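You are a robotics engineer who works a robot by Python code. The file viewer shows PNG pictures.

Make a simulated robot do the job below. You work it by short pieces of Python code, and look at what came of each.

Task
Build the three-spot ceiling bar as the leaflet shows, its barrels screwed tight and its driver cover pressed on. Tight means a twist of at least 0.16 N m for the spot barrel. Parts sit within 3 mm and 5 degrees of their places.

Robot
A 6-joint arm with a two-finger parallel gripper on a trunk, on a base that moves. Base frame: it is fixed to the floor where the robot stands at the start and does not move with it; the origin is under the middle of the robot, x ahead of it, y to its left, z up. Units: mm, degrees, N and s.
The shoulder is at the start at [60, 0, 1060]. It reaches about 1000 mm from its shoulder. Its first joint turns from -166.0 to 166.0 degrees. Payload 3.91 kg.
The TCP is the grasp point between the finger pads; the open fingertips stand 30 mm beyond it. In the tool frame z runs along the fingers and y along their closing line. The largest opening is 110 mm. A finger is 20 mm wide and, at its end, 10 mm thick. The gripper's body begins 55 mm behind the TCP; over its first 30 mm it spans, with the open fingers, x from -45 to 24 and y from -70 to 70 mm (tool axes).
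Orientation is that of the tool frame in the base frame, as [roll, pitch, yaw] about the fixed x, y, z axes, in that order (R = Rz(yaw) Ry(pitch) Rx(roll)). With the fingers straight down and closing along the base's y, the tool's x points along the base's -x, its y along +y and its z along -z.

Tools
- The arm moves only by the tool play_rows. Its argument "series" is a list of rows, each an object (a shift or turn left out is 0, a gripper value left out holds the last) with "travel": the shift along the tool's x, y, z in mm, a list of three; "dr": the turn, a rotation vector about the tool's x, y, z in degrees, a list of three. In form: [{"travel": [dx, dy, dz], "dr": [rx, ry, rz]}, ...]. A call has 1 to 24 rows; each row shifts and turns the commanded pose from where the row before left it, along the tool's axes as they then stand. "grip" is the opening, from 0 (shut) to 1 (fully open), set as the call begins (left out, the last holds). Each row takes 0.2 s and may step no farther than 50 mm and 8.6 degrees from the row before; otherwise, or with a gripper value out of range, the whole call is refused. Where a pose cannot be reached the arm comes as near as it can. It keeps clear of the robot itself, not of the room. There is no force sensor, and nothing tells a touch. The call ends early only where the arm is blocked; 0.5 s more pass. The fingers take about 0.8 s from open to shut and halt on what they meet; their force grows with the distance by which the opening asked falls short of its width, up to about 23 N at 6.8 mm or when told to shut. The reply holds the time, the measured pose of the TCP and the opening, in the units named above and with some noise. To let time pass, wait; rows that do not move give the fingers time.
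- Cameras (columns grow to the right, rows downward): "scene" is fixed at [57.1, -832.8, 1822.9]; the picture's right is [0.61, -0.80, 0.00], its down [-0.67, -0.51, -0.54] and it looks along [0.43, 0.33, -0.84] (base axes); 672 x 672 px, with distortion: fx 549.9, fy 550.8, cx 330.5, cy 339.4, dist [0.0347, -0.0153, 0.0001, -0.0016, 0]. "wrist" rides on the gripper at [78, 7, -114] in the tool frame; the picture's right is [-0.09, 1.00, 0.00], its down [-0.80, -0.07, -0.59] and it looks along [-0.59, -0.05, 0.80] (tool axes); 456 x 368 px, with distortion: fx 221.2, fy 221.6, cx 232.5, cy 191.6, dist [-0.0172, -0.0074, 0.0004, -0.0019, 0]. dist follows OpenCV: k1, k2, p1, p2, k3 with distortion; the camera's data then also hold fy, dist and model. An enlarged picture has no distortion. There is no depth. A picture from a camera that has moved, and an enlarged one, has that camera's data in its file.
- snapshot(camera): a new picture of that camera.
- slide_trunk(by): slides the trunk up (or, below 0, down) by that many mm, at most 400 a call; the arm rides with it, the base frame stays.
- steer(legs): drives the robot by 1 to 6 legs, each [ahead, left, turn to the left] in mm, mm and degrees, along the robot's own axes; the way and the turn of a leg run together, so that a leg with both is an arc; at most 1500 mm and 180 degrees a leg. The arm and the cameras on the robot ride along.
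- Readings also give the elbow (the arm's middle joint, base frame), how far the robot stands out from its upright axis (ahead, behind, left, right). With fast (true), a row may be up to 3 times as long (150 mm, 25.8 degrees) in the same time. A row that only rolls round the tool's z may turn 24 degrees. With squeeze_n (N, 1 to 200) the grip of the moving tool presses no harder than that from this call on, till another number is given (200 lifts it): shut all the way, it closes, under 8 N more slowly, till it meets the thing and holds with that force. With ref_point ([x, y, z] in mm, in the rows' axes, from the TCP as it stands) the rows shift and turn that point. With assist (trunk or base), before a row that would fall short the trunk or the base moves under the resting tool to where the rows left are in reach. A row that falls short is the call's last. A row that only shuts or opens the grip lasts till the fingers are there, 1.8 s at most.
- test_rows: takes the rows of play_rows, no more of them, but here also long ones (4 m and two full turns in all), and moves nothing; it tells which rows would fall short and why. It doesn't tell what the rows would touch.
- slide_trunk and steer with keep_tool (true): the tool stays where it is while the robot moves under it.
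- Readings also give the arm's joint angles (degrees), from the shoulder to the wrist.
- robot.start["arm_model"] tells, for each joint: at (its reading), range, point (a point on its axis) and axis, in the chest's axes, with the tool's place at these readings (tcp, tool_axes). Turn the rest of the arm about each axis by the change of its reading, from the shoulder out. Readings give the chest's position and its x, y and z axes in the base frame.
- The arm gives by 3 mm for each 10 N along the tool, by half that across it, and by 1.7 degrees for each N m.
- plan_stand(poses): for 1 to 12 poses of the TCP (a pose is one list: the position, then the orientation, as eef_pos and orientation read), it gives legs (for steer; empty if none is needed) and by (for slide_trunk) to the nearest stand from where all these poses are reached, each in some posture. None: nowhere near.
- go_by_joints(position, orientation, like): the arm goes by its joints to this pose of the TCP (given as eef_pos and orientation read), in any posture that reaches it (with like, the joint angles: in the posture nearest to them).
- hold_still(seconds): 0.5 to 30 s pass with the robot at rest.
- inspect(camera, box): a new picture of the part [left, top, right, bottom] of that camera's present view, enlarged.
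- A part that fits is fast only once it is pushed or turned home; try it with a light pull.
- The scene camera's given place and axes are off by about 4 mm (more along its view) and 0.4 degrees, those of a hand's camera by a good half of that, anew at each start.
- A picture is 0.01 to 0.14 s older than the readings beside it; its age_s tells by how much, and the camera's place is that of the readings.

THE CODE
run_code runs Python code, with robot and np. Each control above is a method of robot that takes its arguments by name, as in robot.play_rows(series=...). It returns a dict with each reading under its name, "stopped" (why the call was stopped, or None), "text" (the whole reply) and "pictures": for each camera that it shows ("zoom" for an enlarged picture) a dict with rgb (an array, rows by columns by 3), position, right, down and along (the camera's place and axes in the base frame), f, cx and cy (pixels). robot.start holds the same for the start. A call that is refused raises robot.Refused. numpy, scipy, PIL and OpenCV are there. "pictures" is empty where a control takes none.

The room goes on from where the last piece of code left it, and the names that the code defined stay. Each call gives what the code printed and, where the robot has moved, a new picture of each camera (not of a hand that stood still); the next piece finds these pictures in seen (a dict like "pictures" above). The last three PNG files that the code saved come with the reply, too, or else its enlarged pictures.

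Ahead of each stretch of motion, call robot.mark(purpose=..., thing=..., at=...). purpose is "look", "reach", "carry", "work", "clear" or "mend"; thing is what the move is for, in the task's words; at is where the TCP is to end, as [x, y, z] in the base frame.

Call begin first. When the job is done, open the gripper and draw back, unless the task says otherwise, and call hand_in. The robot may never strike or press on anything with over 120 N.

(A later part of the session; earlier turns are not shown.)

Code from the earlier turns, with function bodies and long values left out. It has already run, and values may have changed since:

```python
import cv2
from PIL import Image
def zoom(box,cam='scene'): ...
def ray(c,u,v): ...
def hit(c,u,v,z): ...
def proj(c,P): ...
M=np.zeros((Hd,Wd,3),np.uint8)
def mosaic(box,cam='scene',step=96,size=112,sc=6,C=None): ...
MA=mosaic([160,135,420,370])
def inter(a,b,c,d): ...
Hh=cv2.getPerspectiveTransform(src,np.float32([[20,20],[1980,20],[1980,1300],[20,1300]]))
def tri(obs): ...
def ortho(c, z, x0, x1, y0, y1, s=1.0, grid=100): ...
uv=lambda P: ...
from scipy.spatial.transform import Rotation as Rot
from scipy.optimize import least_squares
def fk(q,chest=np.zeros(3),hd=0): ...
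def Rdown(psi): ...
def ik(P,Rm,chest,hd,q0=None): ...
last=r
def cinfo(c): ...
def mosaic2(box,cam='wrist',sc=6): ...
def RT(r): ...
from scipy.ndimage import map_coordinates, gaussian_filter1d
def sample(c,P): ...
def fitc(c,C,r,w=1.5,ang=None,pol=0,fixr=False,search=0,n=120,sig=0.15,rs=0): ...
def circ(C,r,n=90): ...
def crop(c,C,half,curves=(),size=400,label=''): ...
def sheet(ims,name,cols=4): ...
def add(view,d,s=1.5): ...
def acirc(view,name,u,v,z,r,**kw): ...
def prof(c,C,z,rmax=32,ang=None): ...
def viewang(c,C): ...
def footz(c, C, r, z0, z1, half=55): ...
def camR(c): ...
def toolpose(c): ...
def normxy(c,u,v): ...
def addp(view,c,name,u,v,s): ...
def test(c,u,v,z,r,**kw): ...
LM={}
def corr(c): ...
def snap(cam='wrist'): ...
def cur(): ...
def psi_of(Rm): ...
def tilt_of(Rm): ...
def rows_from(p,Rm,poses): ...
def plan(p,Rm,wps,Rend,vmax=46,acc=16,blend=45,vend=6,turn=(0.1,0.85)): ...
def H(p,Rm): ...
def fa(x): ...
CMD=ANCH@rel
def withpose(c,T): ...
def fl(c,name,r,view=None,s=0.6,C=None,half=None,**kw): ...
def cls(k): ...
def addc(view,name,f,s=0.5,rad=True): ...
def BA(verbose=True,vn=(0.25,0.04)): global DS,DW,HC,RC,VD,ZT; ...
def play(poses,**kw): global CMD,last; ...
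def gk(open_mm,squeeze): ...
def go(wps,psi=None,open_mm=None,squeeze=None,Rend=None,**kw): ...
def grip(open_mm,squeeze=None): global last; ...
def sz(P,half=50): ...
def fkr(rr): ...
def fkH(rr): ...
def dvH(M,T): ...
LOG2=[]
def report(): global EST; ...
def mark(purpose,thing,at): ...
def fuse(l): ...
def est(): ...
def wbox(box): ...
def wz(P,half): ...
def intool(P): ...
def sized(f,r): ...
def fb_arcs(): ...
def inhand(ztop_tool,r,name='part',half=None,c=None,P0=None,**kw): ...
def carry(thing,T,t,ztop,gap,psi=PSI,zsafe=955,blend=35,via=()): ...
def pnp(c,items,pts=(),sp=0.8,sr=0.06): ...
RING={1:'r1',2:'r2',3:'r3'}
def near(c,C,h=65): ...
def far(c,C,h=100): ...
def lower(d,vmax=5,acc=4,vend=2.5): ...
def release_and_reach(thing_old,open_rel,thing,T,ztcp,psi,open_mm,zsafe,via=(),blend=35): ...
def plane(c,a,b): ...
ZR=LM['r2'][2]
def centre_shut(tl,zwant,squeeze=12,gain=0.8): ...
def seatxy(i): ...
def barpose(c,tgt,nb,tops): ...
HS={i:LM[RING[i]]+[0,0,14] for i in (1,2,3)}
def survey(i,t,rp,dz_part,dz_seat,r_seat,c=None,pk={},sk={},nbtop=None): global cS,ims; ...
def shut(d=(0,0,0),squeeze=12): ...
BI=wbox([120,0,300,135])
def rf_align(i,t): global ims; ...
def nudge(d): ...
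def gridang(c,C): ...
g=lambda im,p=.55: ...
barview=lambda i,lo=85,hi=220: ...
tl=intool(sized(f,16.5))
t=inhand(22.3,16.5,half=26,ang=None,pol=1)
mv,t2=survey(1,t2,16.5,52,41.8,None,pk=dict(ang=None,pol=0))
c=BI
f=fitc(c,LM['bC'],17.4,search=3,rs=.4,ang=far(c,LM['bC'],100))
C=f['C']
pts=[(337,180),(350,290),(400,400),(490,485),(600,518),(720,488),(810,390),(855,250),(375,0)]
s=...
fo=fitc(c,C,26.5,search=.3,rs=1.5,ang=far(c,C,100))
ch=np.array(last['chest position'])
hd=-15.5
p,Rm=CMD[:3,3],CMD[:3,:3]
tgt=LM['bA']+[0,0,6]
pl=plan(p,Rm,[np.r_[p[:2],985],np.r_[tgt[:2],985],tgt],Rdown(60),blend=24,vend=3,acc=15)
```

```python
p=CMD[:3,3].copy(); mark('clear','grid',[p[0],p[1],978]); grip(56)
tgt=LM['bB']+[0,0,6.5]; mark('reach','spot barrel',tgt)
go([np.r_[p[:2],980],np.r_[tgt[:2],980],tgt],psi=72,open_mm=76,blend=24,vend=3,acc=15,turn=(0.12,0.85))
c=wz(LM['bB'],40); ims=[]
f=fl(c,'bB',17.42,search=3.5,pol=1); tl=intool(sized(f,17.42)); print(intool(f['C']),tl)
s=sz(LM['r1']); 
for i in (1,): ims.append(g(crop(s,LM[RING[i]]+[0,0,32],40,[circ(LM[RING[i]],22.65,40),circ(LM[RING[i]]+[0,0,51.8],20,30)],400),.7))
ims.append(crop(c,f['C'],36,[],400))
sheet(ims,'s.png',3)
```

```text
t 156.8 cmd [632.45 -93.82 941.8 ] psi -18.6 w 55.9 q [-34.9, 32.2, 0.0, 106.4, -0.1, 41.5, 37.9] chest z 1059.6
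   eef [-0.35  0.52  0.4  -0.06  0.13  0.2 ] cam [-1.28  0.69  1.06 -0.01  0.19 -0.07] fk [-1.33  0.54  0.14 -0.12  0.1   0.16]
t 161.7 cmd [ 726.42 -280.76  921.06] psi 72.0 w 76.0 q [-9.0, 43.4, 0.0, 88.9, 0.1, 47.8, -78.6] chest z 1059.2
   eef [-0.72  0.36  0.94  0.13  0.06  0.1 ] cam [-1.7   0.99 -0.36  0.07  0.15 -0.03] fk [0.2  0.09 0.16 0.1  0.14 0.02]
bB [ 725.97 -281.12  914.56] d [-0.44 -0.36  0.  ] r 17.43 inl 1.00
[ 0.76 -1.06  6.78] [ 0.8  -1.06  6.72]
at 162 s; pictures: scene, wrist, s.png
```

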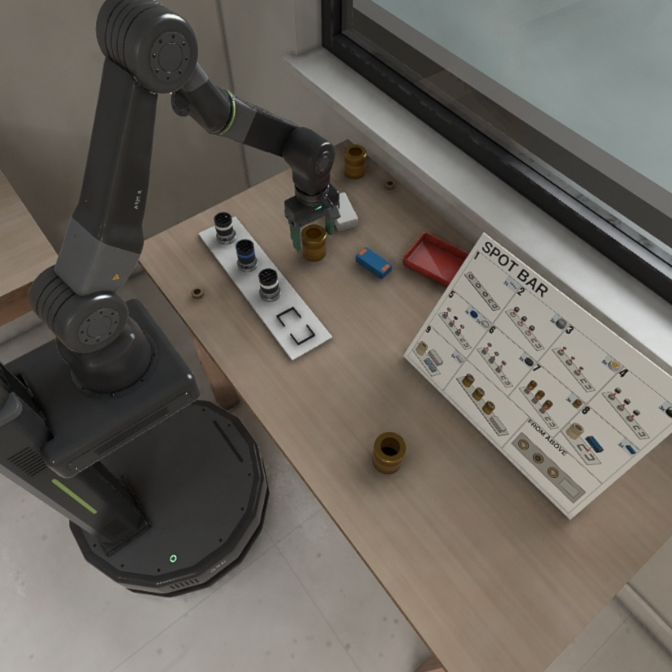

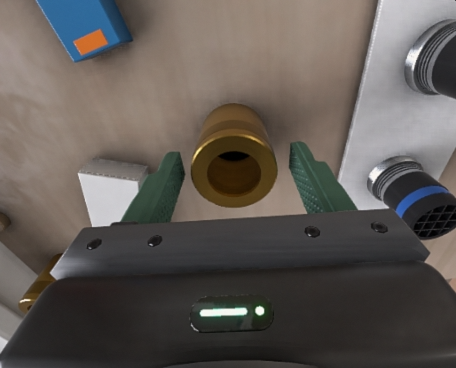

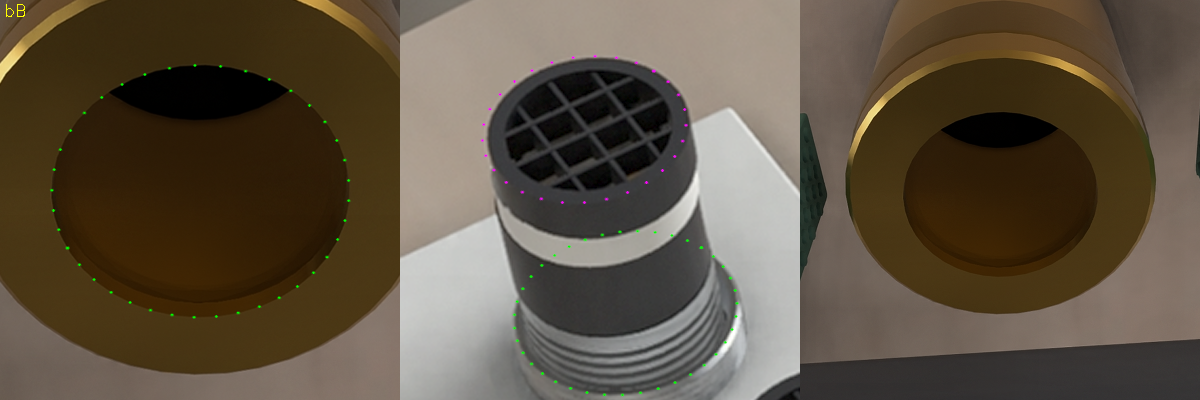

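```python
centre_shut(tl,6.7,squeeze=14,gain=0.9)
ims=[]
t=inhand(6.7,17.42,half=32,ang=None,pol=1)
# remember the barrel's foot in the hand while it still stands upright on the table
c=wbox([180,90,290,215]); C=(est()@np.r_[t,1])[:3]
fo=fl(c,'foot',28,C=C-[0,0,63.8],ang=near(c,C,55),fixr=True,rs=0,search=1.2); tfoot=intool(fo['C']); print('foot in hand',tfoot)
sheet(ims,'s.png',2)
carry('spot barrel',HS[2]+[0.3,-0.8,0],t,ZR+55,70,psi=168,zsafe=1012,blend=22)
```

```text
t 163.2 cmd [ 727.1  -281.74  921.04] psi 72.0 w 55.7 q [-8.9, 43.6, 0.0, 88.5, 0.0, 48.2, -78.7] chest z 1059.2
   eef [0.4  0.64 0.96 0.25 0.44 0.  ] cam [ 0.11 -0.84  0.49  0.13  0.43 -0.08] fk [ 0.89 -0.21  0.11  0.05  0.36  0.08]
part [ 727.45 -281.1   915.07] d [0.14 0.72 0.  ] r 17.42 inl 1.00
  in hand [-0.72  0.09  6.69]  at assumed z [-0.73  0.09  6.7 ]
foot [ 727.26 -281.12  851.28] d [-0.18 -0.02  0.  ] r 28.00 inl 0.83
foot in hand [-0.64 -0.23 70.49]
t 168.1 cmd [ 602.14 -187.92  999.06] psi 168.0 w 55.7 q [-21.6, 21.6, 0.0, 109.2, -0.2, 49.2, -161.6] chest z 1060.3
   eef [-0.44  0.02  1.74 -0.22 -0.06 -0.2 ] cam [-0.94 -0.44  1.41 -0.24  0.05 -0.26] fk [-0.51  0.85  1.54 -0.15 -0.   -0.19]
at 168 s; pictures: scene, wrist, s.png
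```

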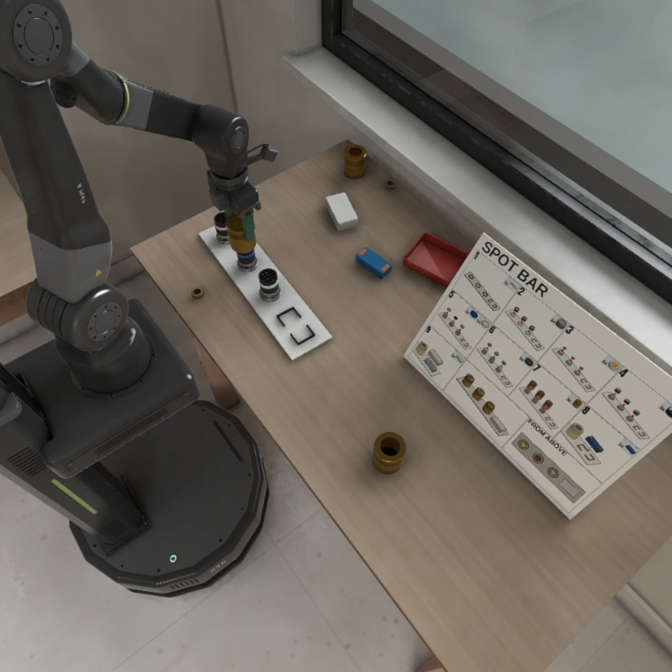

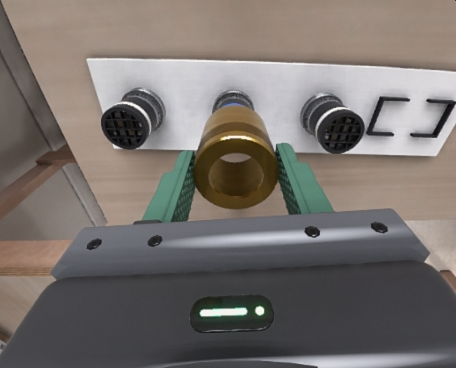

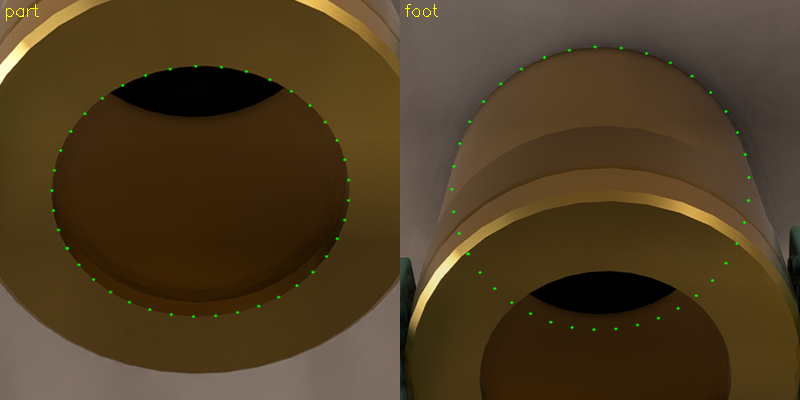

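```python
def bsurvey(i,t,rings=(1,2,3),box=None,foot=True):
    global ims,cS
    c=wbox(box or [90,75,380,218]); ims=[]; items=[]
    for j in rings:
        Cj=LM[RING[j]]; q=proj(c,Cj)
        f=fl(c,RING[j],22.65,ang=near(c,Cj,62),fixr=True,rs=0,search=2.2,pol=0 if 0 else 1)
        if f and f['inl']>.6: items.append((f,Cj,22.65))
    t2=inhand(0,17.42,c=c,P0=t,ang=None,pol=0)
    c2=pnp(c,items); cS=c2; Pp=(c2['tool']@np.r_[t2,1])[:3]
    print('TOP-collar',Pp-LM[RING[i]])
    if foot:
        Cf=(c2['tool']@np.r_[t2+[0,0,63.8],1])[:3]
        fo=fl(c2,'foot',28,C=Cf,ang=near(c2,Cf,50),fixr=True,rs=0,search=1.5); print('FOOT-collar',fo['C']-LM[RING[i]],'model',Cf-LM[RING[i]])
    sheet(ims,'s.png',len(ims)); return Pp,t2
Pp,t2=bsurvey(2,t)
s=sz(LM['r2']+[0,0,50]); Cf=(cS['tool']@np.r_[t2+[0,0,63.8],1])[:3]
fs=fitc(s,Cf,28,ang=near(s,Cf,70),fixr=True,search=2); print('scene foot',fs['C']-LM['r2'],fs['inl'])
sheet([g(crop(s,LM['r2']+[0,0,55],60,[circ(Cf,28,50),circ(LM['r2'],22.65,40)],700),.7)],'s2.png',1)
```

```text
r1 [634.12 -92.22 867.36] d [1.16 0.07 0.  ] r 22.65 inl 1.00
r2 [ 602.29 -187.32  867.37] d [ 1.18 -0.26  0.  ] r 22.65 inl 1.00
r3 [ 570.38 -282.28  867.38] d [ 1.11 -0.44  0.  ] r 22.65 inl 1.00
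part [ 600.72 -188.1   993.95] d [-0.01 -0.    0.  ] r 17.44 inl 0.96
  in hand [-0.62  0.1   6.53]  at assumed z [-0.73  0.1   6.69]
  pnp [-1.28  0.3  -0.78 -0.02  0.02 -0.03] cost 3.1 hand-cmd [-1.97  0.1   0.8  -0.22  0.02 -0.24]
TOP-collar [ -1.58  -0.76 125.96]
foot [ 599.58 -187.73  929.53] d [0.06 0.34 0.  ] r 28.00 inl 0.92
FOOT-collar [-1.53 -0.67 62.16] model [-1.6  -1.   62.16]
scene foot [-1.74 -1.06 62.16] 0.9166666666666666
at 168 s; pictures: s.png, s2.png
```

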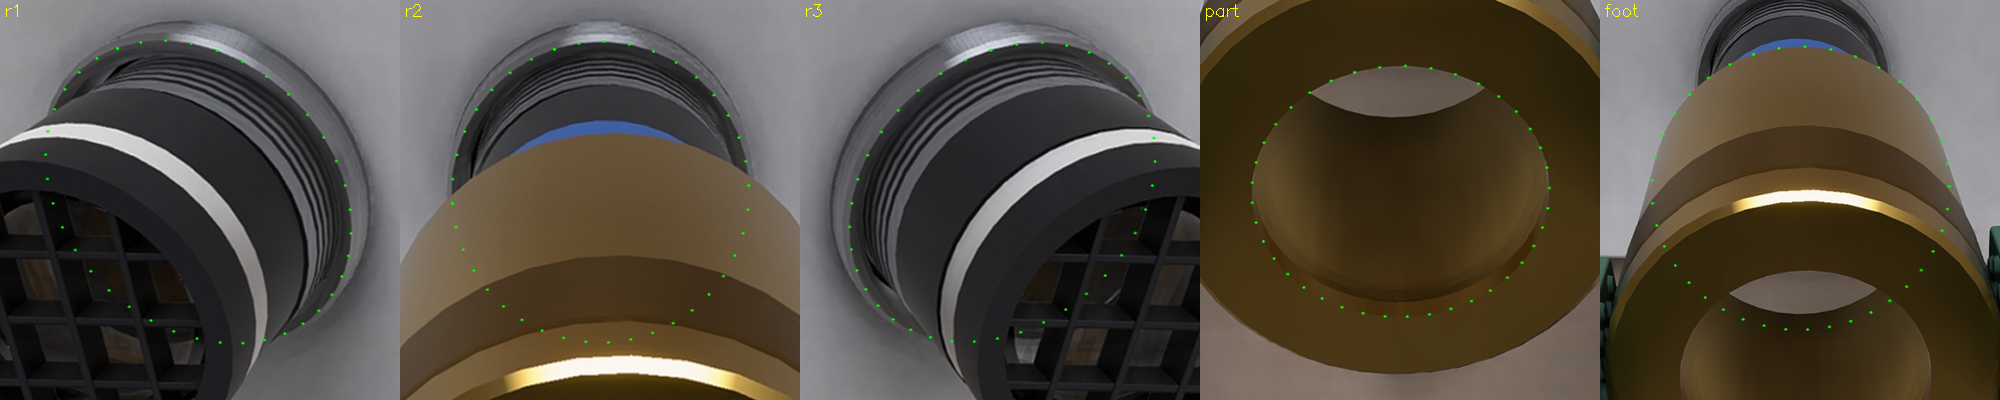

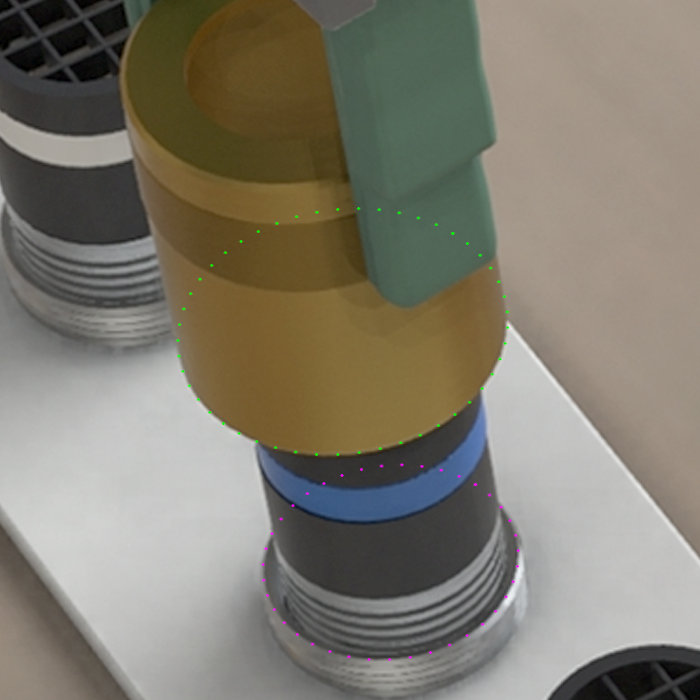

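```python
D=np.array([(np.linalg.inv(l['eef'])@l['cam'])[:3,3] for l in LOG2]); print('cam-eef in tool',D.mean(0),D.std(0),len(D))
D=np.array([np.degrees(Rot.from_matrix(l['eef'][:3,:3].T@l['cam'][:3,:3]).as_rotvec()) for l in LOG2]); print('rot',D.mean(0),D.std(0))
D=np.array([dvH(l['eef'],l['cmd']) for l in LOG2]); print('eef-cmd',D.mean(0),D.std(0))
p=CMD[:3,3].copy()
go([p+[1.2,0.6,-5],p+[1.2,0.6,-58.5]],vmax=12,acc=5,vend=3,blend=2)
Pp,t2=bsurvey(2,t2,box=[50,85,410,225])
s=sz(LM['r2']+[0,0,30]); Cf=(cS['tool']@np.r_[t2+[0,0,63.8],1])[:3]
fs=fitc(s,Cf,28,ang=near(s,Cf,70),fixr=True,search=2); print('scene foot',fs['C']-LM['r2'],fs['inl'])
sheet([g(crop(s,LM['r2']+[0,0,30],55,[circ(Cf,28,50),circ(LM['r2'],22.65,40)],700),.7)],'s2.png',1)
```

```text
cam-eef in tool [-0.16 -0.5  -0.04] [0.84 0.94 0.93] 79
rot [-0.02  0.02  0.11] [0.08 0.08 0.07]
eef-cmd [-0.48  0.71  0.01 -0.04  0.09  0.02] [0.87 1.17 1.25 0.14 0.14 0.13]
t 170.0 cmd [ 603.34 -187.32  940.56] psi 168.0 w 55.7 q [-21.6, 29.5, 0.0, 111.9, -0.3, 38.6, -161.5] chest z 1060.3
   eef [-0.14  0.42  0.04 -0.22 -0.06 -0.2 ] cam [ 0.07 -0.67  0.92 -0.18  0.04 -0.23] fk [ 0.67  0.45  1.23 -0.19  0.   -0.18]
r1 [633.53 -92.31 867.36] d [ 0.57 -0.03  0.  ] r 22.65 inl 1.00
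r2 [ 599.33 -188.14  867.37] d [-1.79 -1.08  0.  ] r 22.65 inl 0.56
r3 [ 569.83 -282.18  867.38] d [ 0.57 -0.34  0.  ] r 22.65 inl 1.00
part [ 602.69 -187.44  934.51] d [ 0.01 -0.    0.  ] r 17.41 inl 0.99
  in hand [-0.65  0.1   6.59]  at assumed z [-0.61  0.1   6.53]
  pnp [-0.67  0.22 -0.34 -0.    0.01 -0.02] cost 1.3 hand-cmd [-0.7   0.1   0.14 -0.2   0.   -0.23]
TOP-collar [ 0.86 -0.14 66.74]
foot [ 602.04 -187.06  870.31] d [0.07 0.37 0.  ] r 28.00 inl 1.00
FOOT-collar [ 0.93 -0.    2.94] model [ 0.86 -0.37  2.94]
scene foot [ 0.71 -0.26  2.94] 0.9166666666666666
at 170 s; pictures: scene, wrist, s.png, s2.png
```

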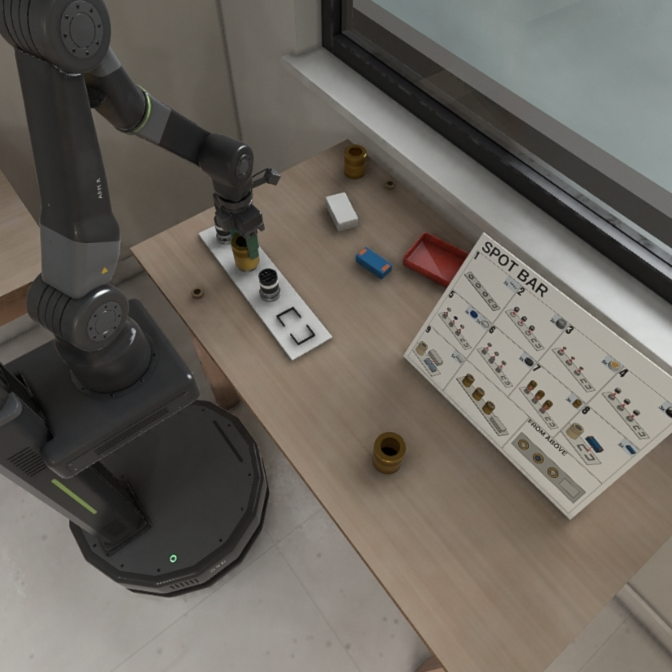

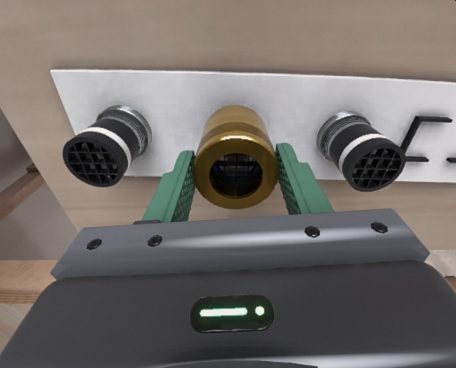

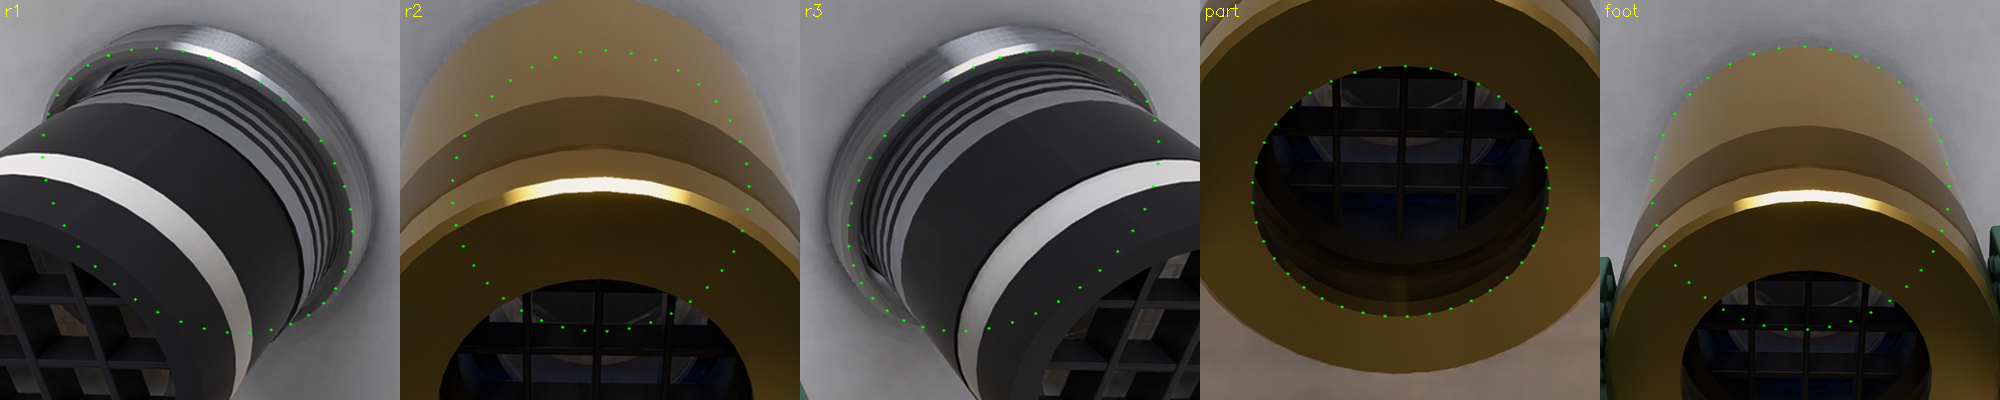

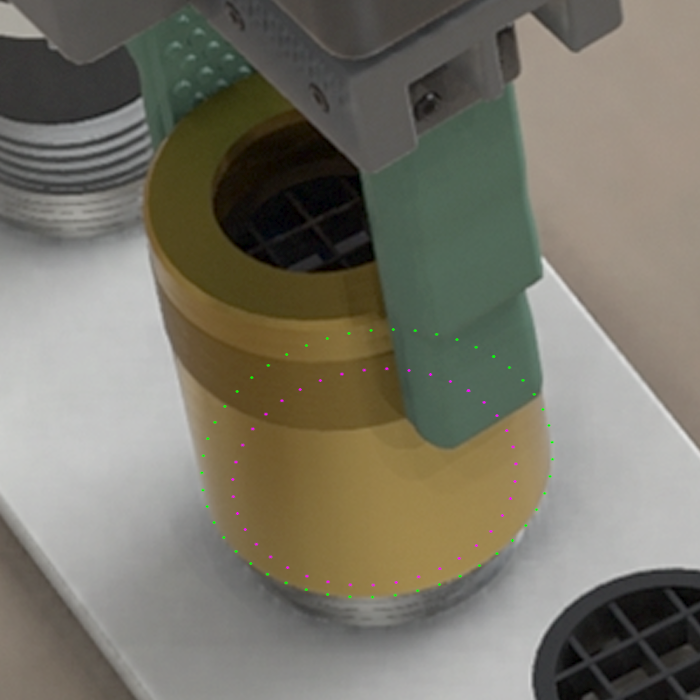

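```python
lower([-0.75,0.1,-9.0],vmax=3,acc=2.5,vend=2)
Pp,t2=bsurvey(2,t2,rings=(1,3),box=[45,85,420,225])
s=sz(LM['r2']+[0,0,30]); Cf=(cS['tool']@np.r_[t2+[0,0,63.8],1])[:3]
sheet([g(crop(s,LM['r2']+[0,0,25],55,[circ(Cf,28,50)],700),.7)],'s2.png',1)
```

```text
t 171.0 cmd [ 602.59 -187.22  931.56] psi 168.0 w 55.7 q [-21.7, 30.1, 0.0, 112.3, -0.2, 37.6, -161.5] chest z 1060.5
   eef [-0.19  0.72  4.34 -0.14 -0.17 -0.2 ] cam [-0.65  0.24  3.66 -0.21 -0.08 -0.21] fk [-0.31  0.82  5.55 -0.12 -0.01 -0.16]
r1 [633.5  -92.24 867.36] d [0.54 0.04 0.  ] r 22.65 inl 1.00
r3 [ 570.29 -281.22  867.38] d [1.02 0.62 0.  ] r 22.65 inl 1.00
part [ 601.78 -186.75  928.97] d [ 0.26 -0.03  0.  ] r 17.35 inl 0.99
  in hand [-0.7   0.06  7.06]  at assumed z [-0.39  0.08  6.59]
  pnp [-0.51 -0.37  0.81 -0.02  0.01 -0.06] cost 2.1 hand-cmd [-0.93  0.11  4.81 -0.18 -0.08 -0.26]
TOP-collar [-0.14  0.02 61.93]
foot [ 601.12 -187.09  865.5 ] d [0.06 0.15 0.  ] r 28.00 inl 1.00
FOOT-collar [ 0.01 -0.03 -1.87] model [-0.05 -0.18 -1.87]
at 171 s; pictures: scene, wrist, s.png, s2.png
```

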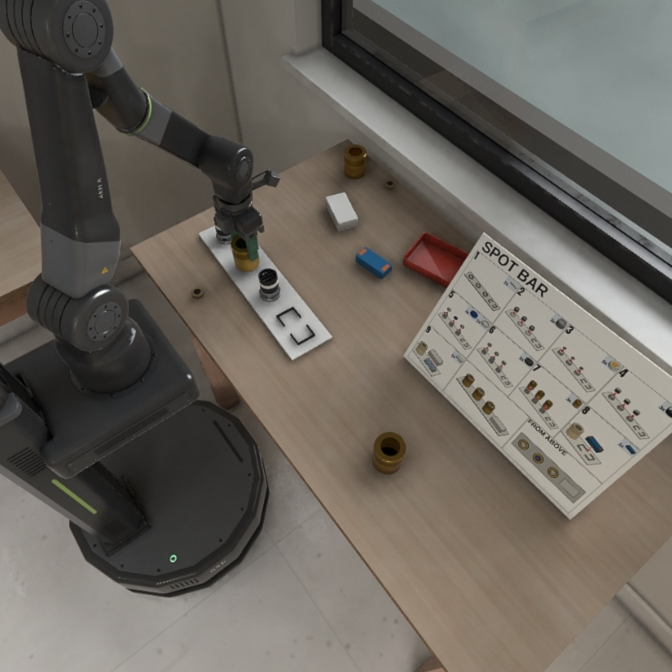

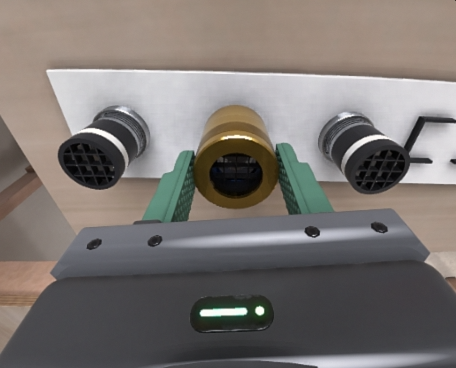

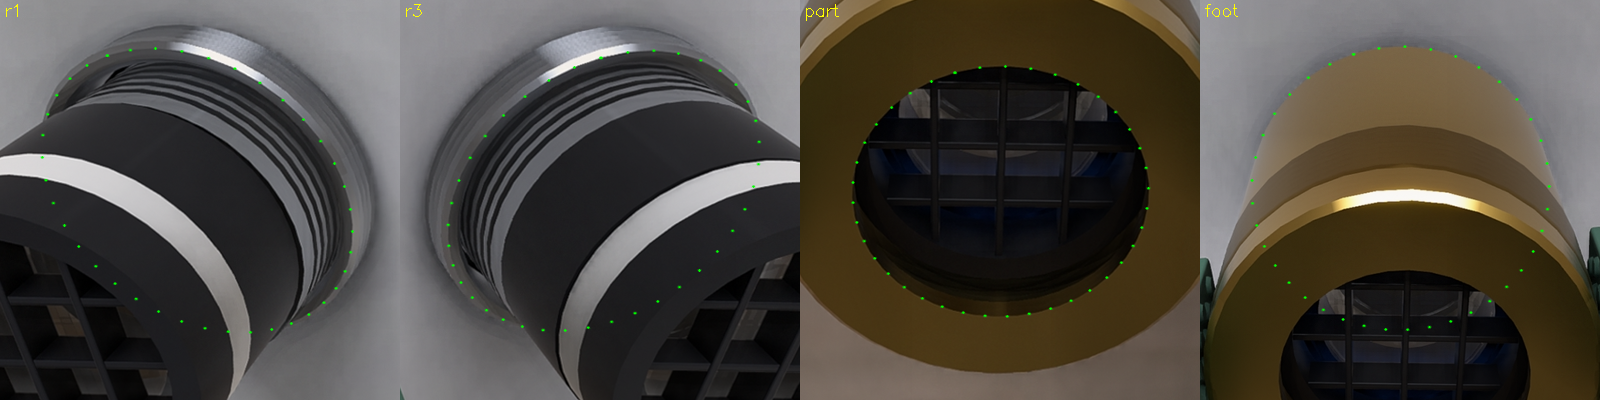

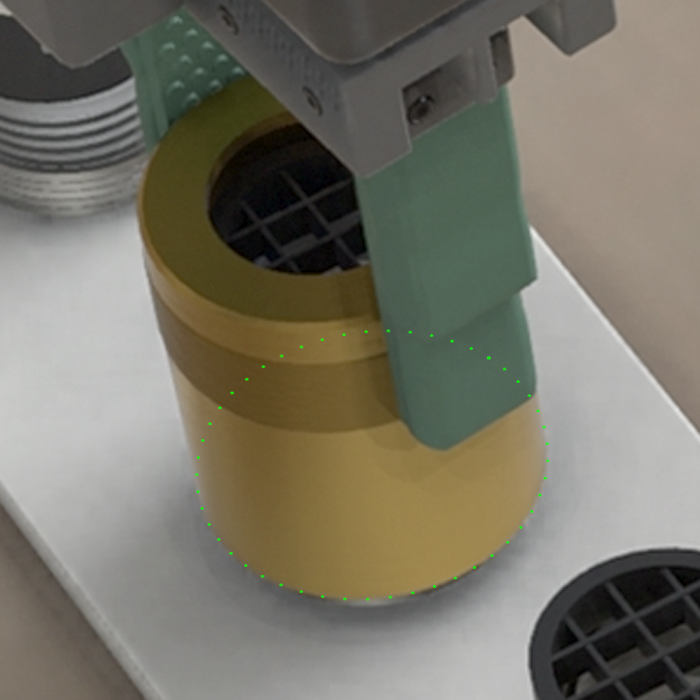

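```python
def screw(deg,dz,e,step=20,squeeze=None,dz0=0):
    p,Rm=CMD[:3,3].copy(),CMD[:3,:3].copy(); e=np.array(e,float); A=p+Rm@e; ps=psi_of(Rm)
    n=1
    while True:
        k=np.arange(n); v=np.minimum(step,np.minimum(step/2*(k+1),step/3*(n-k)))
        if v.sum()>=abs(deg): break
        n+=1
    w=np.cumsum(v)/v.sum(); poses=[]
    for i,a in enumerate(w):
        Rq=Rdown(ps-deg*a); poses.append((A-Rq@e+[0,0,dz*a+dz0*min(1,(i+1)/2)],Rq))
    play(poses,**({} if squeeze is None else {'squeeze_n':squeeze}))
mark('work','spot barrel',CMD[:3,3]+[0,0,-3])
E_=[-1.35,0,0]
try:
    screw(120,-1.3,E_,squeeze=10,dz0=2.3)
except robot.Refused as ex:
    print('refused',ex)
```

```text
t 173.0 cmd [ 600.36 -187.95  932.56] psi 48.0 w 55.7 q [-21.5, 30.1, 0.0, 112.5, -0.1, 37.5, -42.1] chest z 1060.3
   eef [ 0.64 -0.55  2.54 -0.14 -0.01  0.2 ] cam [ 0.13 -0.54  2.97 -0.08  0.09  0.1 ] fk [ 0.04  0.5   3.74 -0.08  0.08  0.16]
at 173 s; pictures: scene, wrist
```

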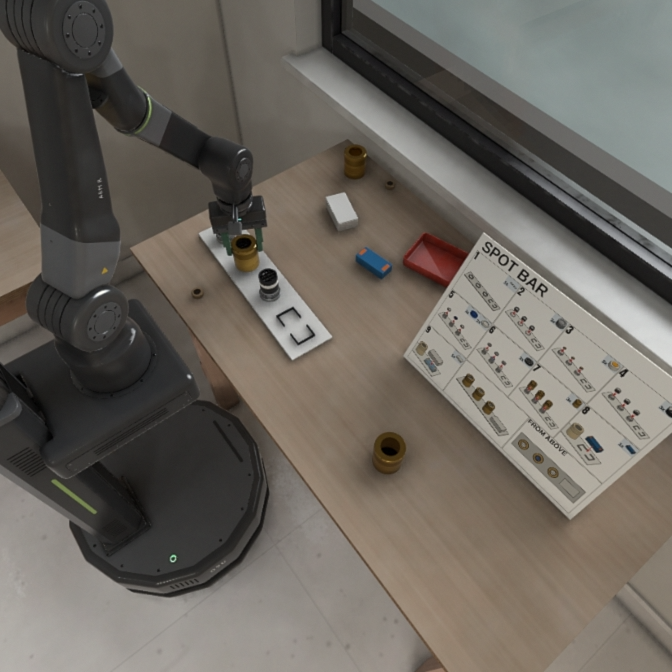

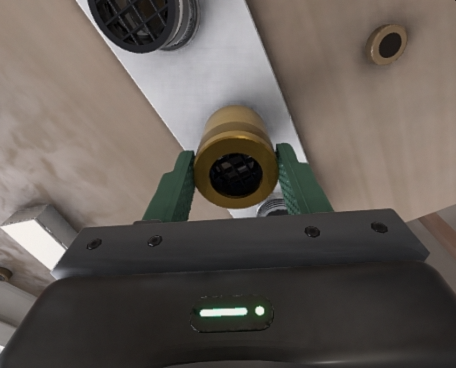

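```python
def foot_scene(s,i,z0=-12,z1=5):
    C=LM[RING[i]]+[0,0,55]; a=np.radians(viewang(s,C)+180+np.linspace(-35,35,60)); zs=np.arange(z0,z1,0.05)+ZR
    P=np.stack([C[0]+28*np.cos(a)[:,None]+0*zs,C[1]+28*np.sin(a)[:,None]+0*zs,zs+0*a[:,None]],-1)
    im,ok=sample(s,P); y=(im[...,0]-im[...,2]).mean(0); gq=gaussian_filter1d(y,4,order=1); return round(zs[gq.argmax()]-ZR,2)
print('before',foot_scene(s,2))
s=sz(LM['r2']+[0,0,30]); print('after',foot_scene(s,2))
def facet(c,C,r):
    a=np.linspace(0,2*np.pi,720,endpoint=False); e=np.stack([np.cos(a),np.sin(a),0*a],-1); tt=np.arange(-.9,.9,.02)
    im,ok=sample(c,C+e[:,None,:]*(r+tt)[None,:,None]); gq=np.linalg.norm(gaussian_filter1d(im,5,axis=1,order=1),axis=2)
    w=np.clip(gq-0.5*gq.max(1,keepdims=True),0,None); d=(w*tt).sum(1)/np.maximum(w.sum(1),1e-9); good=abs(d-np.median(d))<.25
    d=(d-gaussian_filter1d(np.where(good,d,np.median(d)),20,mode='wrap'))*good
    out={n:(d*np.exp(1j*n*a)).sum()/good.sum()*2 for n in (24,28,32,36,40,48,64)}; n=max(out,key=lambda k:abs(out[k]))
    return n,round(abs(out[n]),3),round(np.degrees(np.angle(out[n]))/n%(360/n),2)
def barrel_state(c=None,t=None):
    global t2
    P=(est()@np.r_[t2,1])[:3]; c=c or wz(P,24); f=fitc(c,P,17.42,search=2,rs=.3); t2=intool(sized(f,17.42))
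    n,amp,ph=facet(c,f['C'],f['r']); ps=psi_of(est()[:3,:3])
    print('barrel in hand',t2,'facets',n,amp,'phase world',ph,'in hand %.2f'%((ph-ps)%(360/n)),'hand psi %.2f'%ps,'lag %.2f'%((ps-psi_of(CMD[:3,:3])+180)%360-180))
f=fitc(cS,(cS['tool']@np.r_[t2,1])[:3],17.42,search=2,rs=.3); n,amp,ph=facet(cS,f['C'],f['r']); print(n,amp,ph,(ph-psi_of(cS['tool'][:3,:3]))%(360/n))
barrel_state()
def barcheck():
    out=[]
    for P in (np.array([603.5,-29,857.]),np.array([469.7,-427.4,857.]),np.array([563,-459,857.])):
        q=proj(corr(MA),P); s=sz(P); n=120; xs=np.linspace(-15,15,n); X,Y=np.meshgrid(xs,xs); Pg=np.stack([P[0]+X,P[1]+Y,P[2]+0*X],-1)
        A=sample(corr(MA),Pg)[0].mean(2); B=sample(s,Pg)[0].mean(2); A=(A-A.mean())/A.std(); B=(B-B.mean())/B.std()
        try:
            cc,Wm=cv2.findTransformECC(A.astype(np.float32),B.astype(np.float32),np.eye(2,3,dtype=np.float32),cv2.MOTION_TRANSLATION); out.append((Wm[:,2]*30/(n-1)).round(2).tolist()+[round(cc,2)])
        except Exception as ex: out.append(None)
    print('bar corners moved',out)
barcheck()
sheet([g(crop(sz(LM['r2']+[0,0,30]),LM['r2']+[0,0,25],55,[],700),.7)],'s2.png',1)
```

```text
before -2.0
after -2.65
40 0.025 8.41 2.6667282938729784
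barrel in hand [-0.56  0.07  6.76] facets 40 0.018 phase world 5.8 in hand 2.65 hand psi 48.15 lag 0.15
bar corners moved [[-0.09000000357627869, -0.029999999329447746, 1.0], [-0.029999999329447746, 0.0, 1.0], [-0.029999999329447746, -0.03999999910593033, 1.0]]
at 173 s; pictures: s2.png
```

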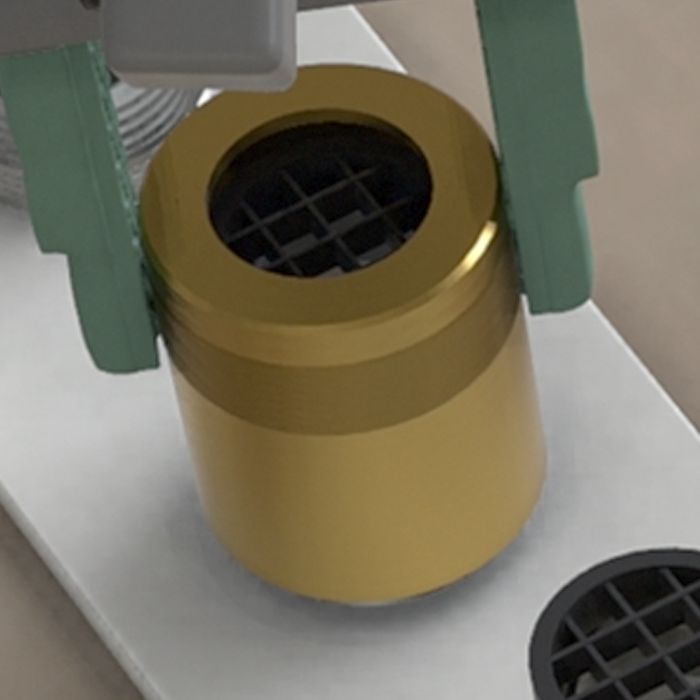

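```python
def barcheck():
    out=[]
    for P in (np.array([603.5,-29,857.]),np.array([469.7,-427.4,857.]),np.array([563,-459,857.])):
        s=sz(P); n=120; xs=np.linspace(-15,15,n); X,Y=np.meshgrid(xs,xs); Pg=np.stack([P[0]+X,P[1]+Y,P[2]+0*X],-1)
        A=sample(corr(MA),Pg)[0].mean(2); B=sample(s,Pg)[0].mean(2); A=(A-A.mean())/A.std(); B=(B-B.mean())/B.std()
        try:
            cc,Wm=cv2.findTransformECC(A.astype(np.float32),B.astype(np.float32),np.eye(2,3,dtype=np.float32),cv2.MOTION_TRANSLATION); out.append('(%.2f %.2f q%.2f)'%(*(Wm[:,2]*30/(n-1)),cc))
        except Exception as ex: out.append('none')
    print('bar corners moved',*out)
def check(i):
    s=sz(LM[RING[i]]+[0,0,30]); print('foot',foot_scene(s,i)); barrel_state(); barcheck()
    sheet([g(crop(s,LM[RING[i]]+[0,0,25],55,[],500),.7)],'s2.png',1)
screw(140,-0.6,E_,squeeze=7,dz0=0.5)
check(2)
```

```text
t 175.1 cmd [ 601.31 -185.59  932.46] psi -92.0 w 56.0 q [-22.0, 30.2, 0.0, 112.4, -0.2, 37.4, 98.3] chest z 1060.3
   eef [-0.41 -0.91  2.74 -0.1   0.1   0.3 ] cam [ 0.58 -1.21  0.73 -0.12  0.16  0.24] fk [ 0.84  0.91  3.44 -0.11 -0.    0.34]
foot -3.4
barrel in hand [-0.64  0.05  6.71] facets 40 0.023 phase world 0.98 in hand 2.69 hand psi -91.71 lag 0.29
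bar corners moved (-0.11 -0.01 q1.00) (-0.03 0.01 q1.00) (-0.03 -0.04 q1.00)
at 175 s; pictures: scene, wrist, s2.png
```

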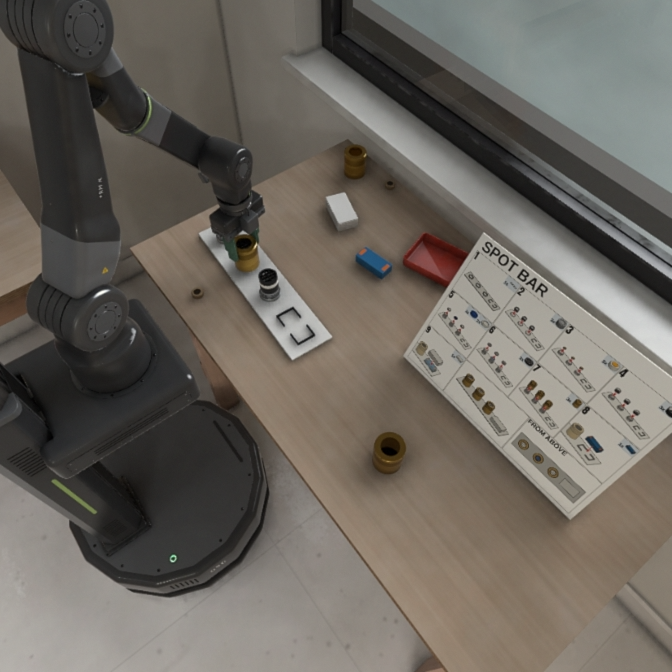

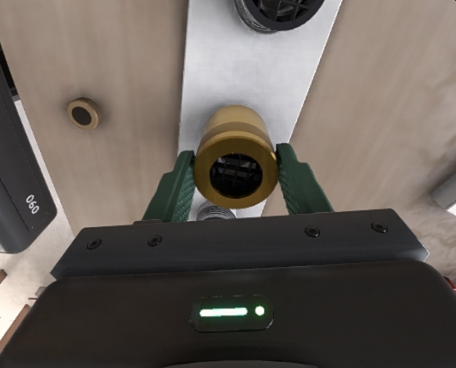

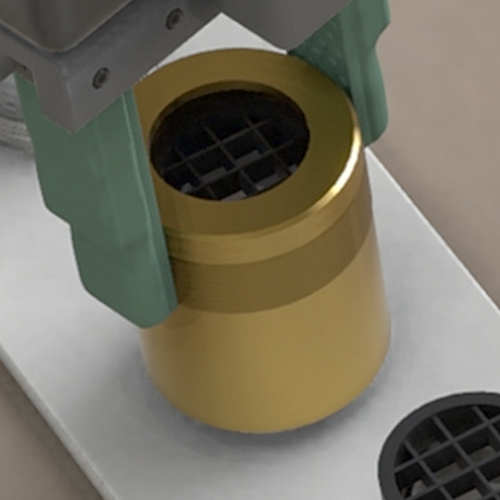

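```python
def leafcrop(x0,y0,x1,y1,k=5):
    Sx=np.array([[k,0,-k*x0],[0,k,-k*y0],[0,0,1.]])
    return cv2.warpPerspective(M,Sx@Hh,(int((x1-x0)*k),int((y1-y0)*k)),flags=cv2.INTER_CUBIC)
Image.fromarray(g(leafcrop(1495,600,1880,860,4),.8)).save('l8.png')
Image.fromarray(g(leafcrop(530,950,1230,1245,2.6),.8)).save('lf.png')
```

```text
at 175 s; pictures: l8.png, lf.png
```

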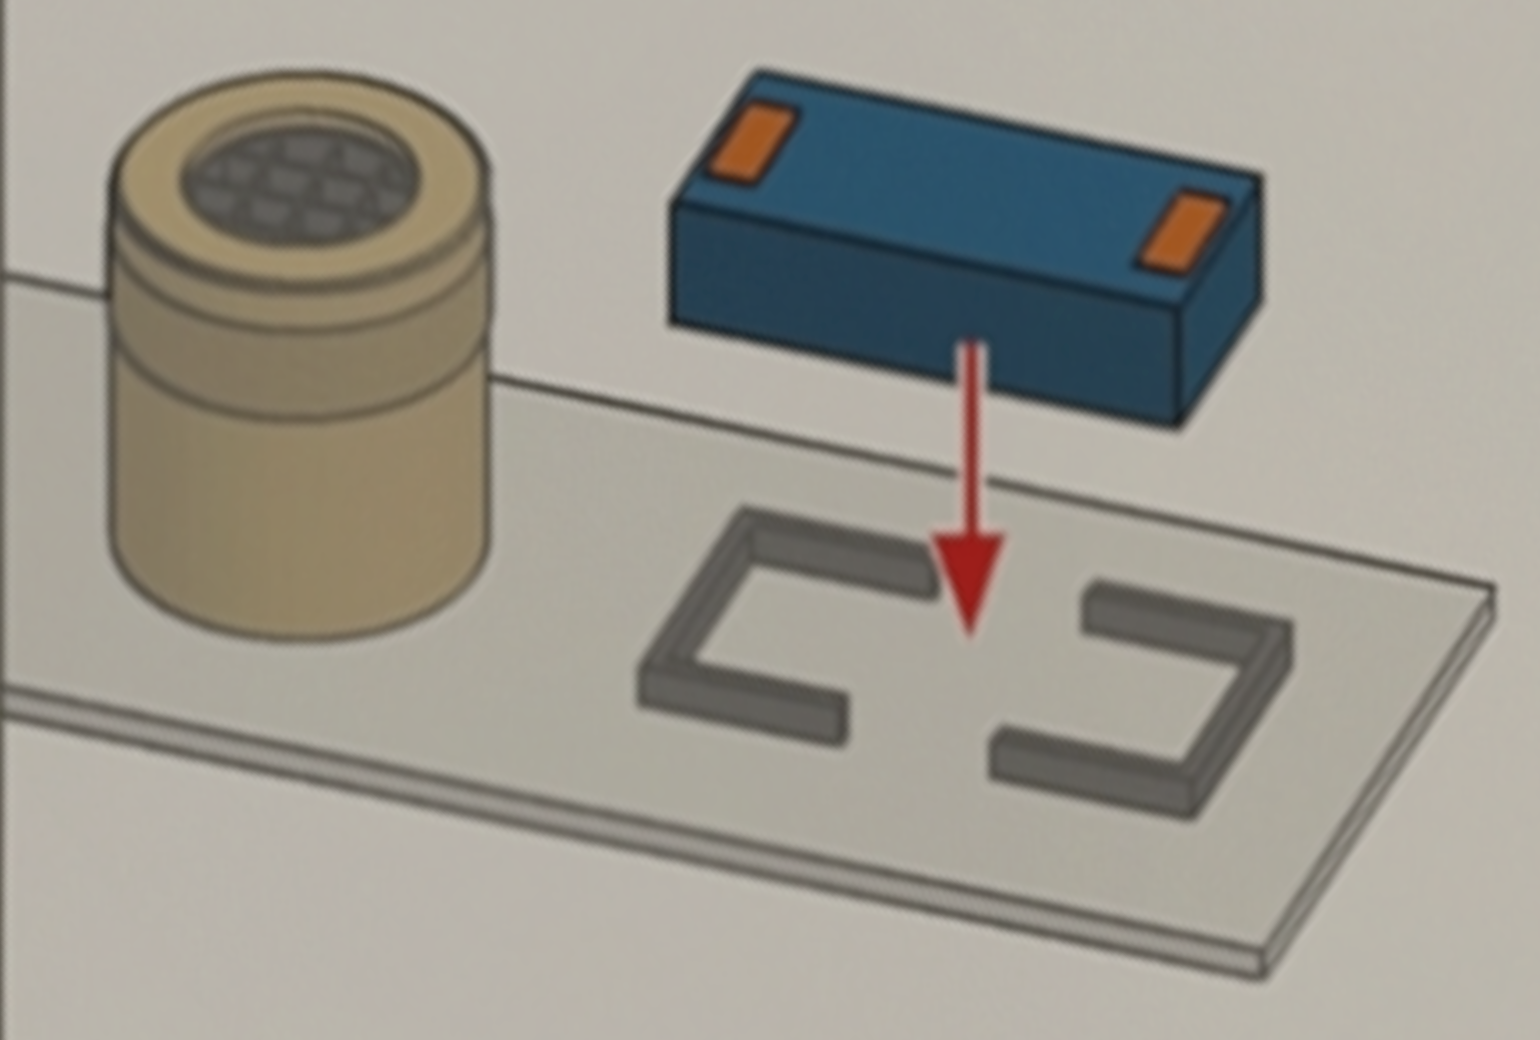

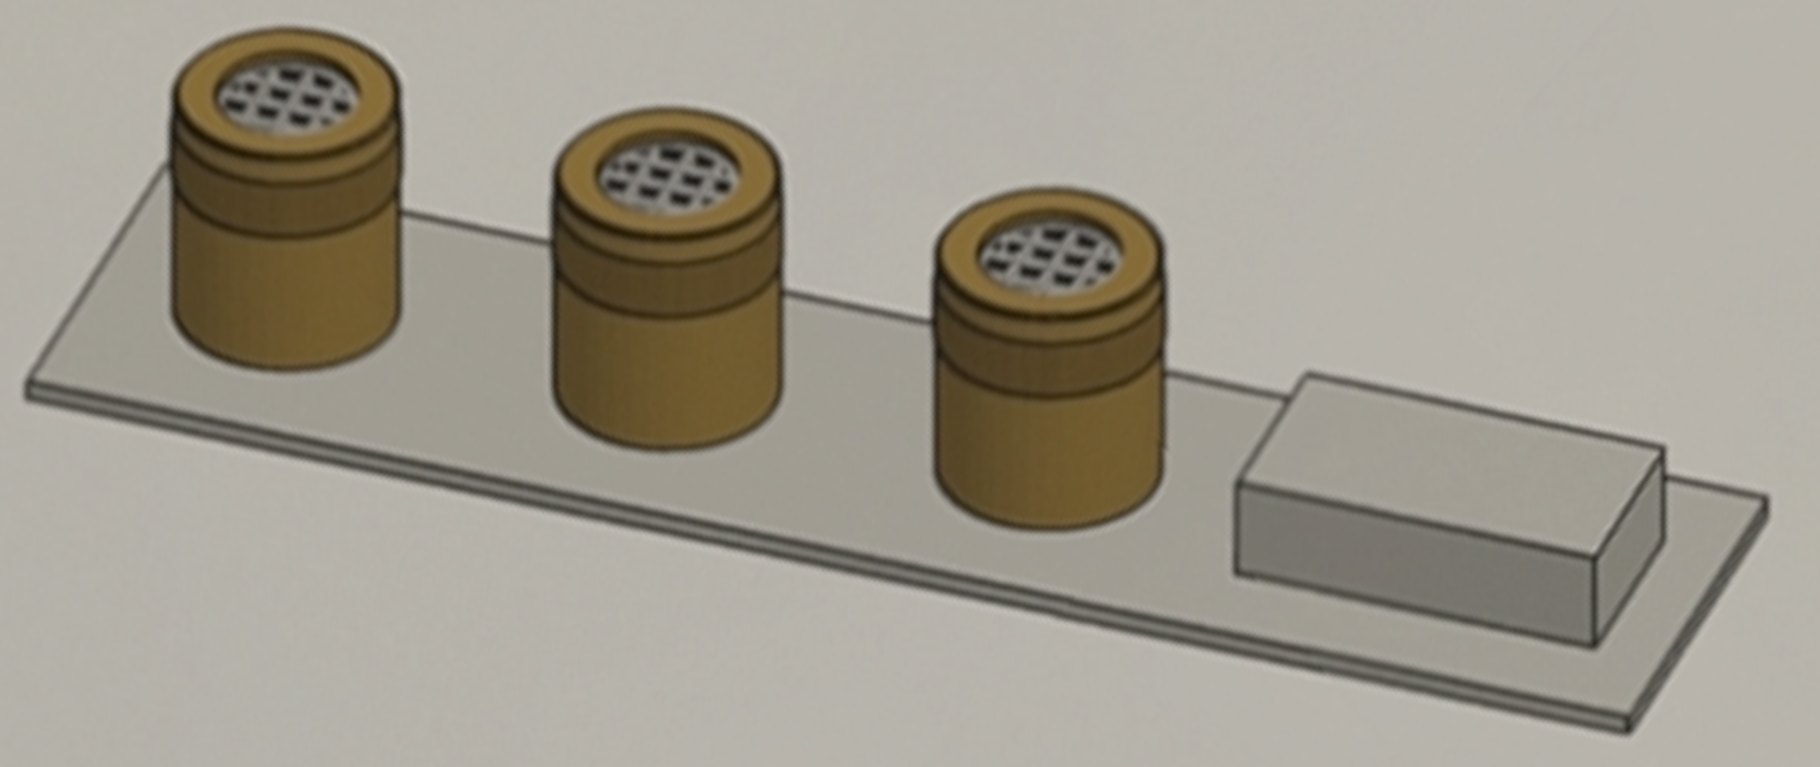

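```python
screw(66,-0.4,E_,squeeze=7)
check(2)
```

```text
t 176.4 cmd [ 602.52 -186.44  932.06] psi -158.0 w 56.0 q [-21.8, 30.4, 0.0, 112.3, -0.1, 37.5, 164.0] chest z 1060.3
   eef [ 0.08 -0.76  3.04 -0.04  0.09  0.4 ] cam [-1.17 -0.05  3.91 -0.01  0.2   0.2 ] fk [-0.24  0.85  2.79 -0.08  0.21  0.37]
foot -3.8
barrel in hand [-0.7   0.08  6.62] facets 40 0.022 phase world 7.01 in hand 2.69 hand psi -157.68 lag 0.32
bar corners moved (-0.11 -0.02 q1.00) (-0.04 0.00 q1.00) (-0.03 -0.05 q1.00)
at 176 s; pictures: scene, wrist, s2.png
```

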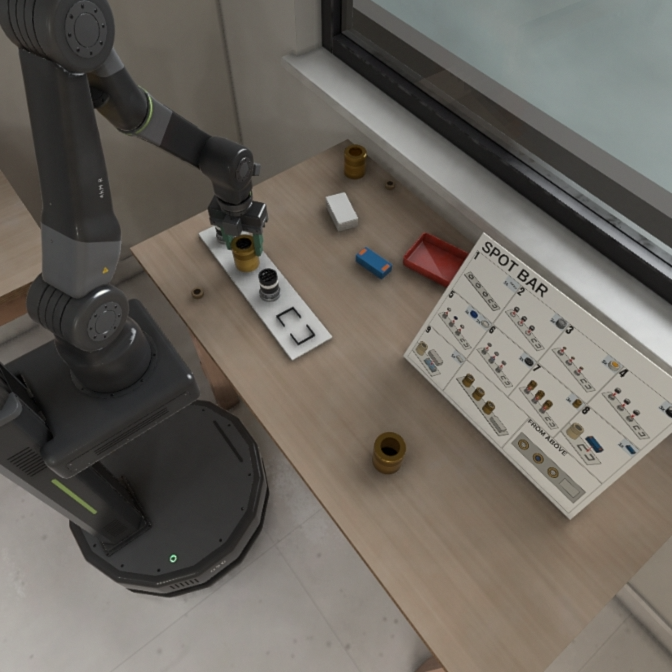

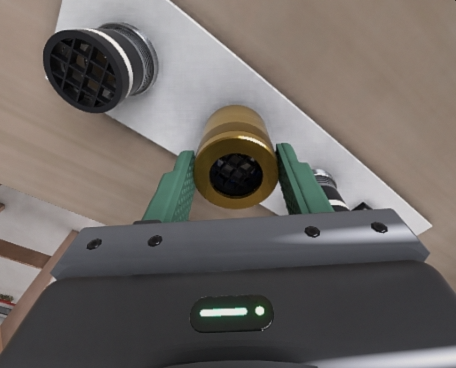

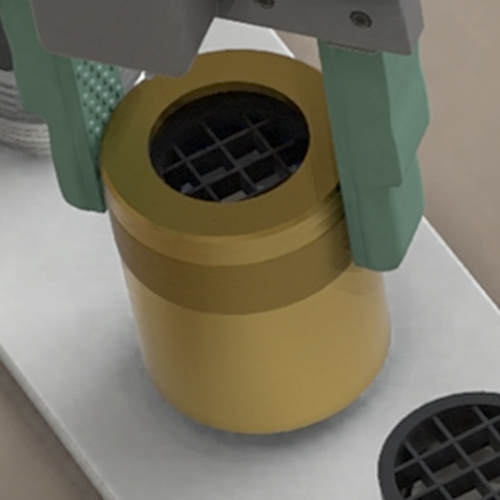

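```python
def rewind(deg,A,z,step=23.5):
    p,Rm=CMD[:3,3].copy(),CMD[:3,:3].copy(); ps=psi_of(Rm); tgt=np.r_[A[:2],z]; n=1
    while True:
        k=np.arange(n); v=np.minimum(step,np.minimum(step/2*(k+1),step/2*(n-k)))
        if v.sum()>=abs(deg): break
        n+=1
    w=np.cumsum(v)/v.sum()
    play([(p+(tgt-p)*min(1,2*a),Rdown(ps+deg*a)) for a in w])
AX={2:CMD[:3,3]+CMD[:3,:3]@E_+[0.1,-0.1,0]}; print(AX[2]-LM['r2'])
mark('work','spot barrel',np.r_[AX[2][:2],934])
grip(70,12)
rewind(328,AX[2],934)
barrel_state()
grip(0,6)
barrel_state()
```

```text
[ 0.25  0.02 64.69]
t 177.1 cmd [ 602.52 -186.44  932.06] psi -158.0 w 70.0 q [-21.9, 30.6, 0.0, 112.3, -0.1, 37.3, 164.7] chest z 1060.2
   eef [ 0.48  1.64  1.14 -0.2   0.24 -0.1 ] cam [-0.08 -0.4   0.83 -0.2   0.16 -0.28] fk [ 0.08  1.82  1.45 -0.09  0.21 -0.23]
t 180.6 cmd [ 601.37 -187.04  934.  ] psi 170.0 w 70.0 q [-21.7, 30.3, 0.0, 112.6, 0.0, 37.4, -163.7] chest z 1060.3
   eef [-1.07 -0.66 -0.8  -0.05  0.31 -0.1 ] cam [-2.06  0.45 -0.18 -0.05  0.41 -0.2 ] fk [-1.49  0.93  0.46 -0.04  0.32 -0.12]
barrel in hand [1.88 0.3  5.89] facets 40 0.016 phase world 6.77 in hand 7.91 hand psi 169.86 lag -0.14
t 182.1 cmd [ 601.37 -187.04  934.  ] psi 170.0 w 55.6 q [-21.7, 30.2, 0.0, 112.7, -0.2, 37.0, -163.6] chest z 1060.3
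   eef [-0.57  1.84  0.9  -0.12 -0.08 -0.2 ] cam [-1.42 -0.49 -1.58 -0.15 -0.17 -0.17] fk [-0.51  0.82  0.94 -0.12 -0.09 -0.05]
barrel in hand [1.18 0.06 6.29] facets 40 0.018 phase world 6.63 in hand 7.77 hand psi 169.86 lag -0.14
at 182 s; pictures: scene, wrist, 1202_zoom.png, 1203_zoom.png, 1204_zoom.png
```

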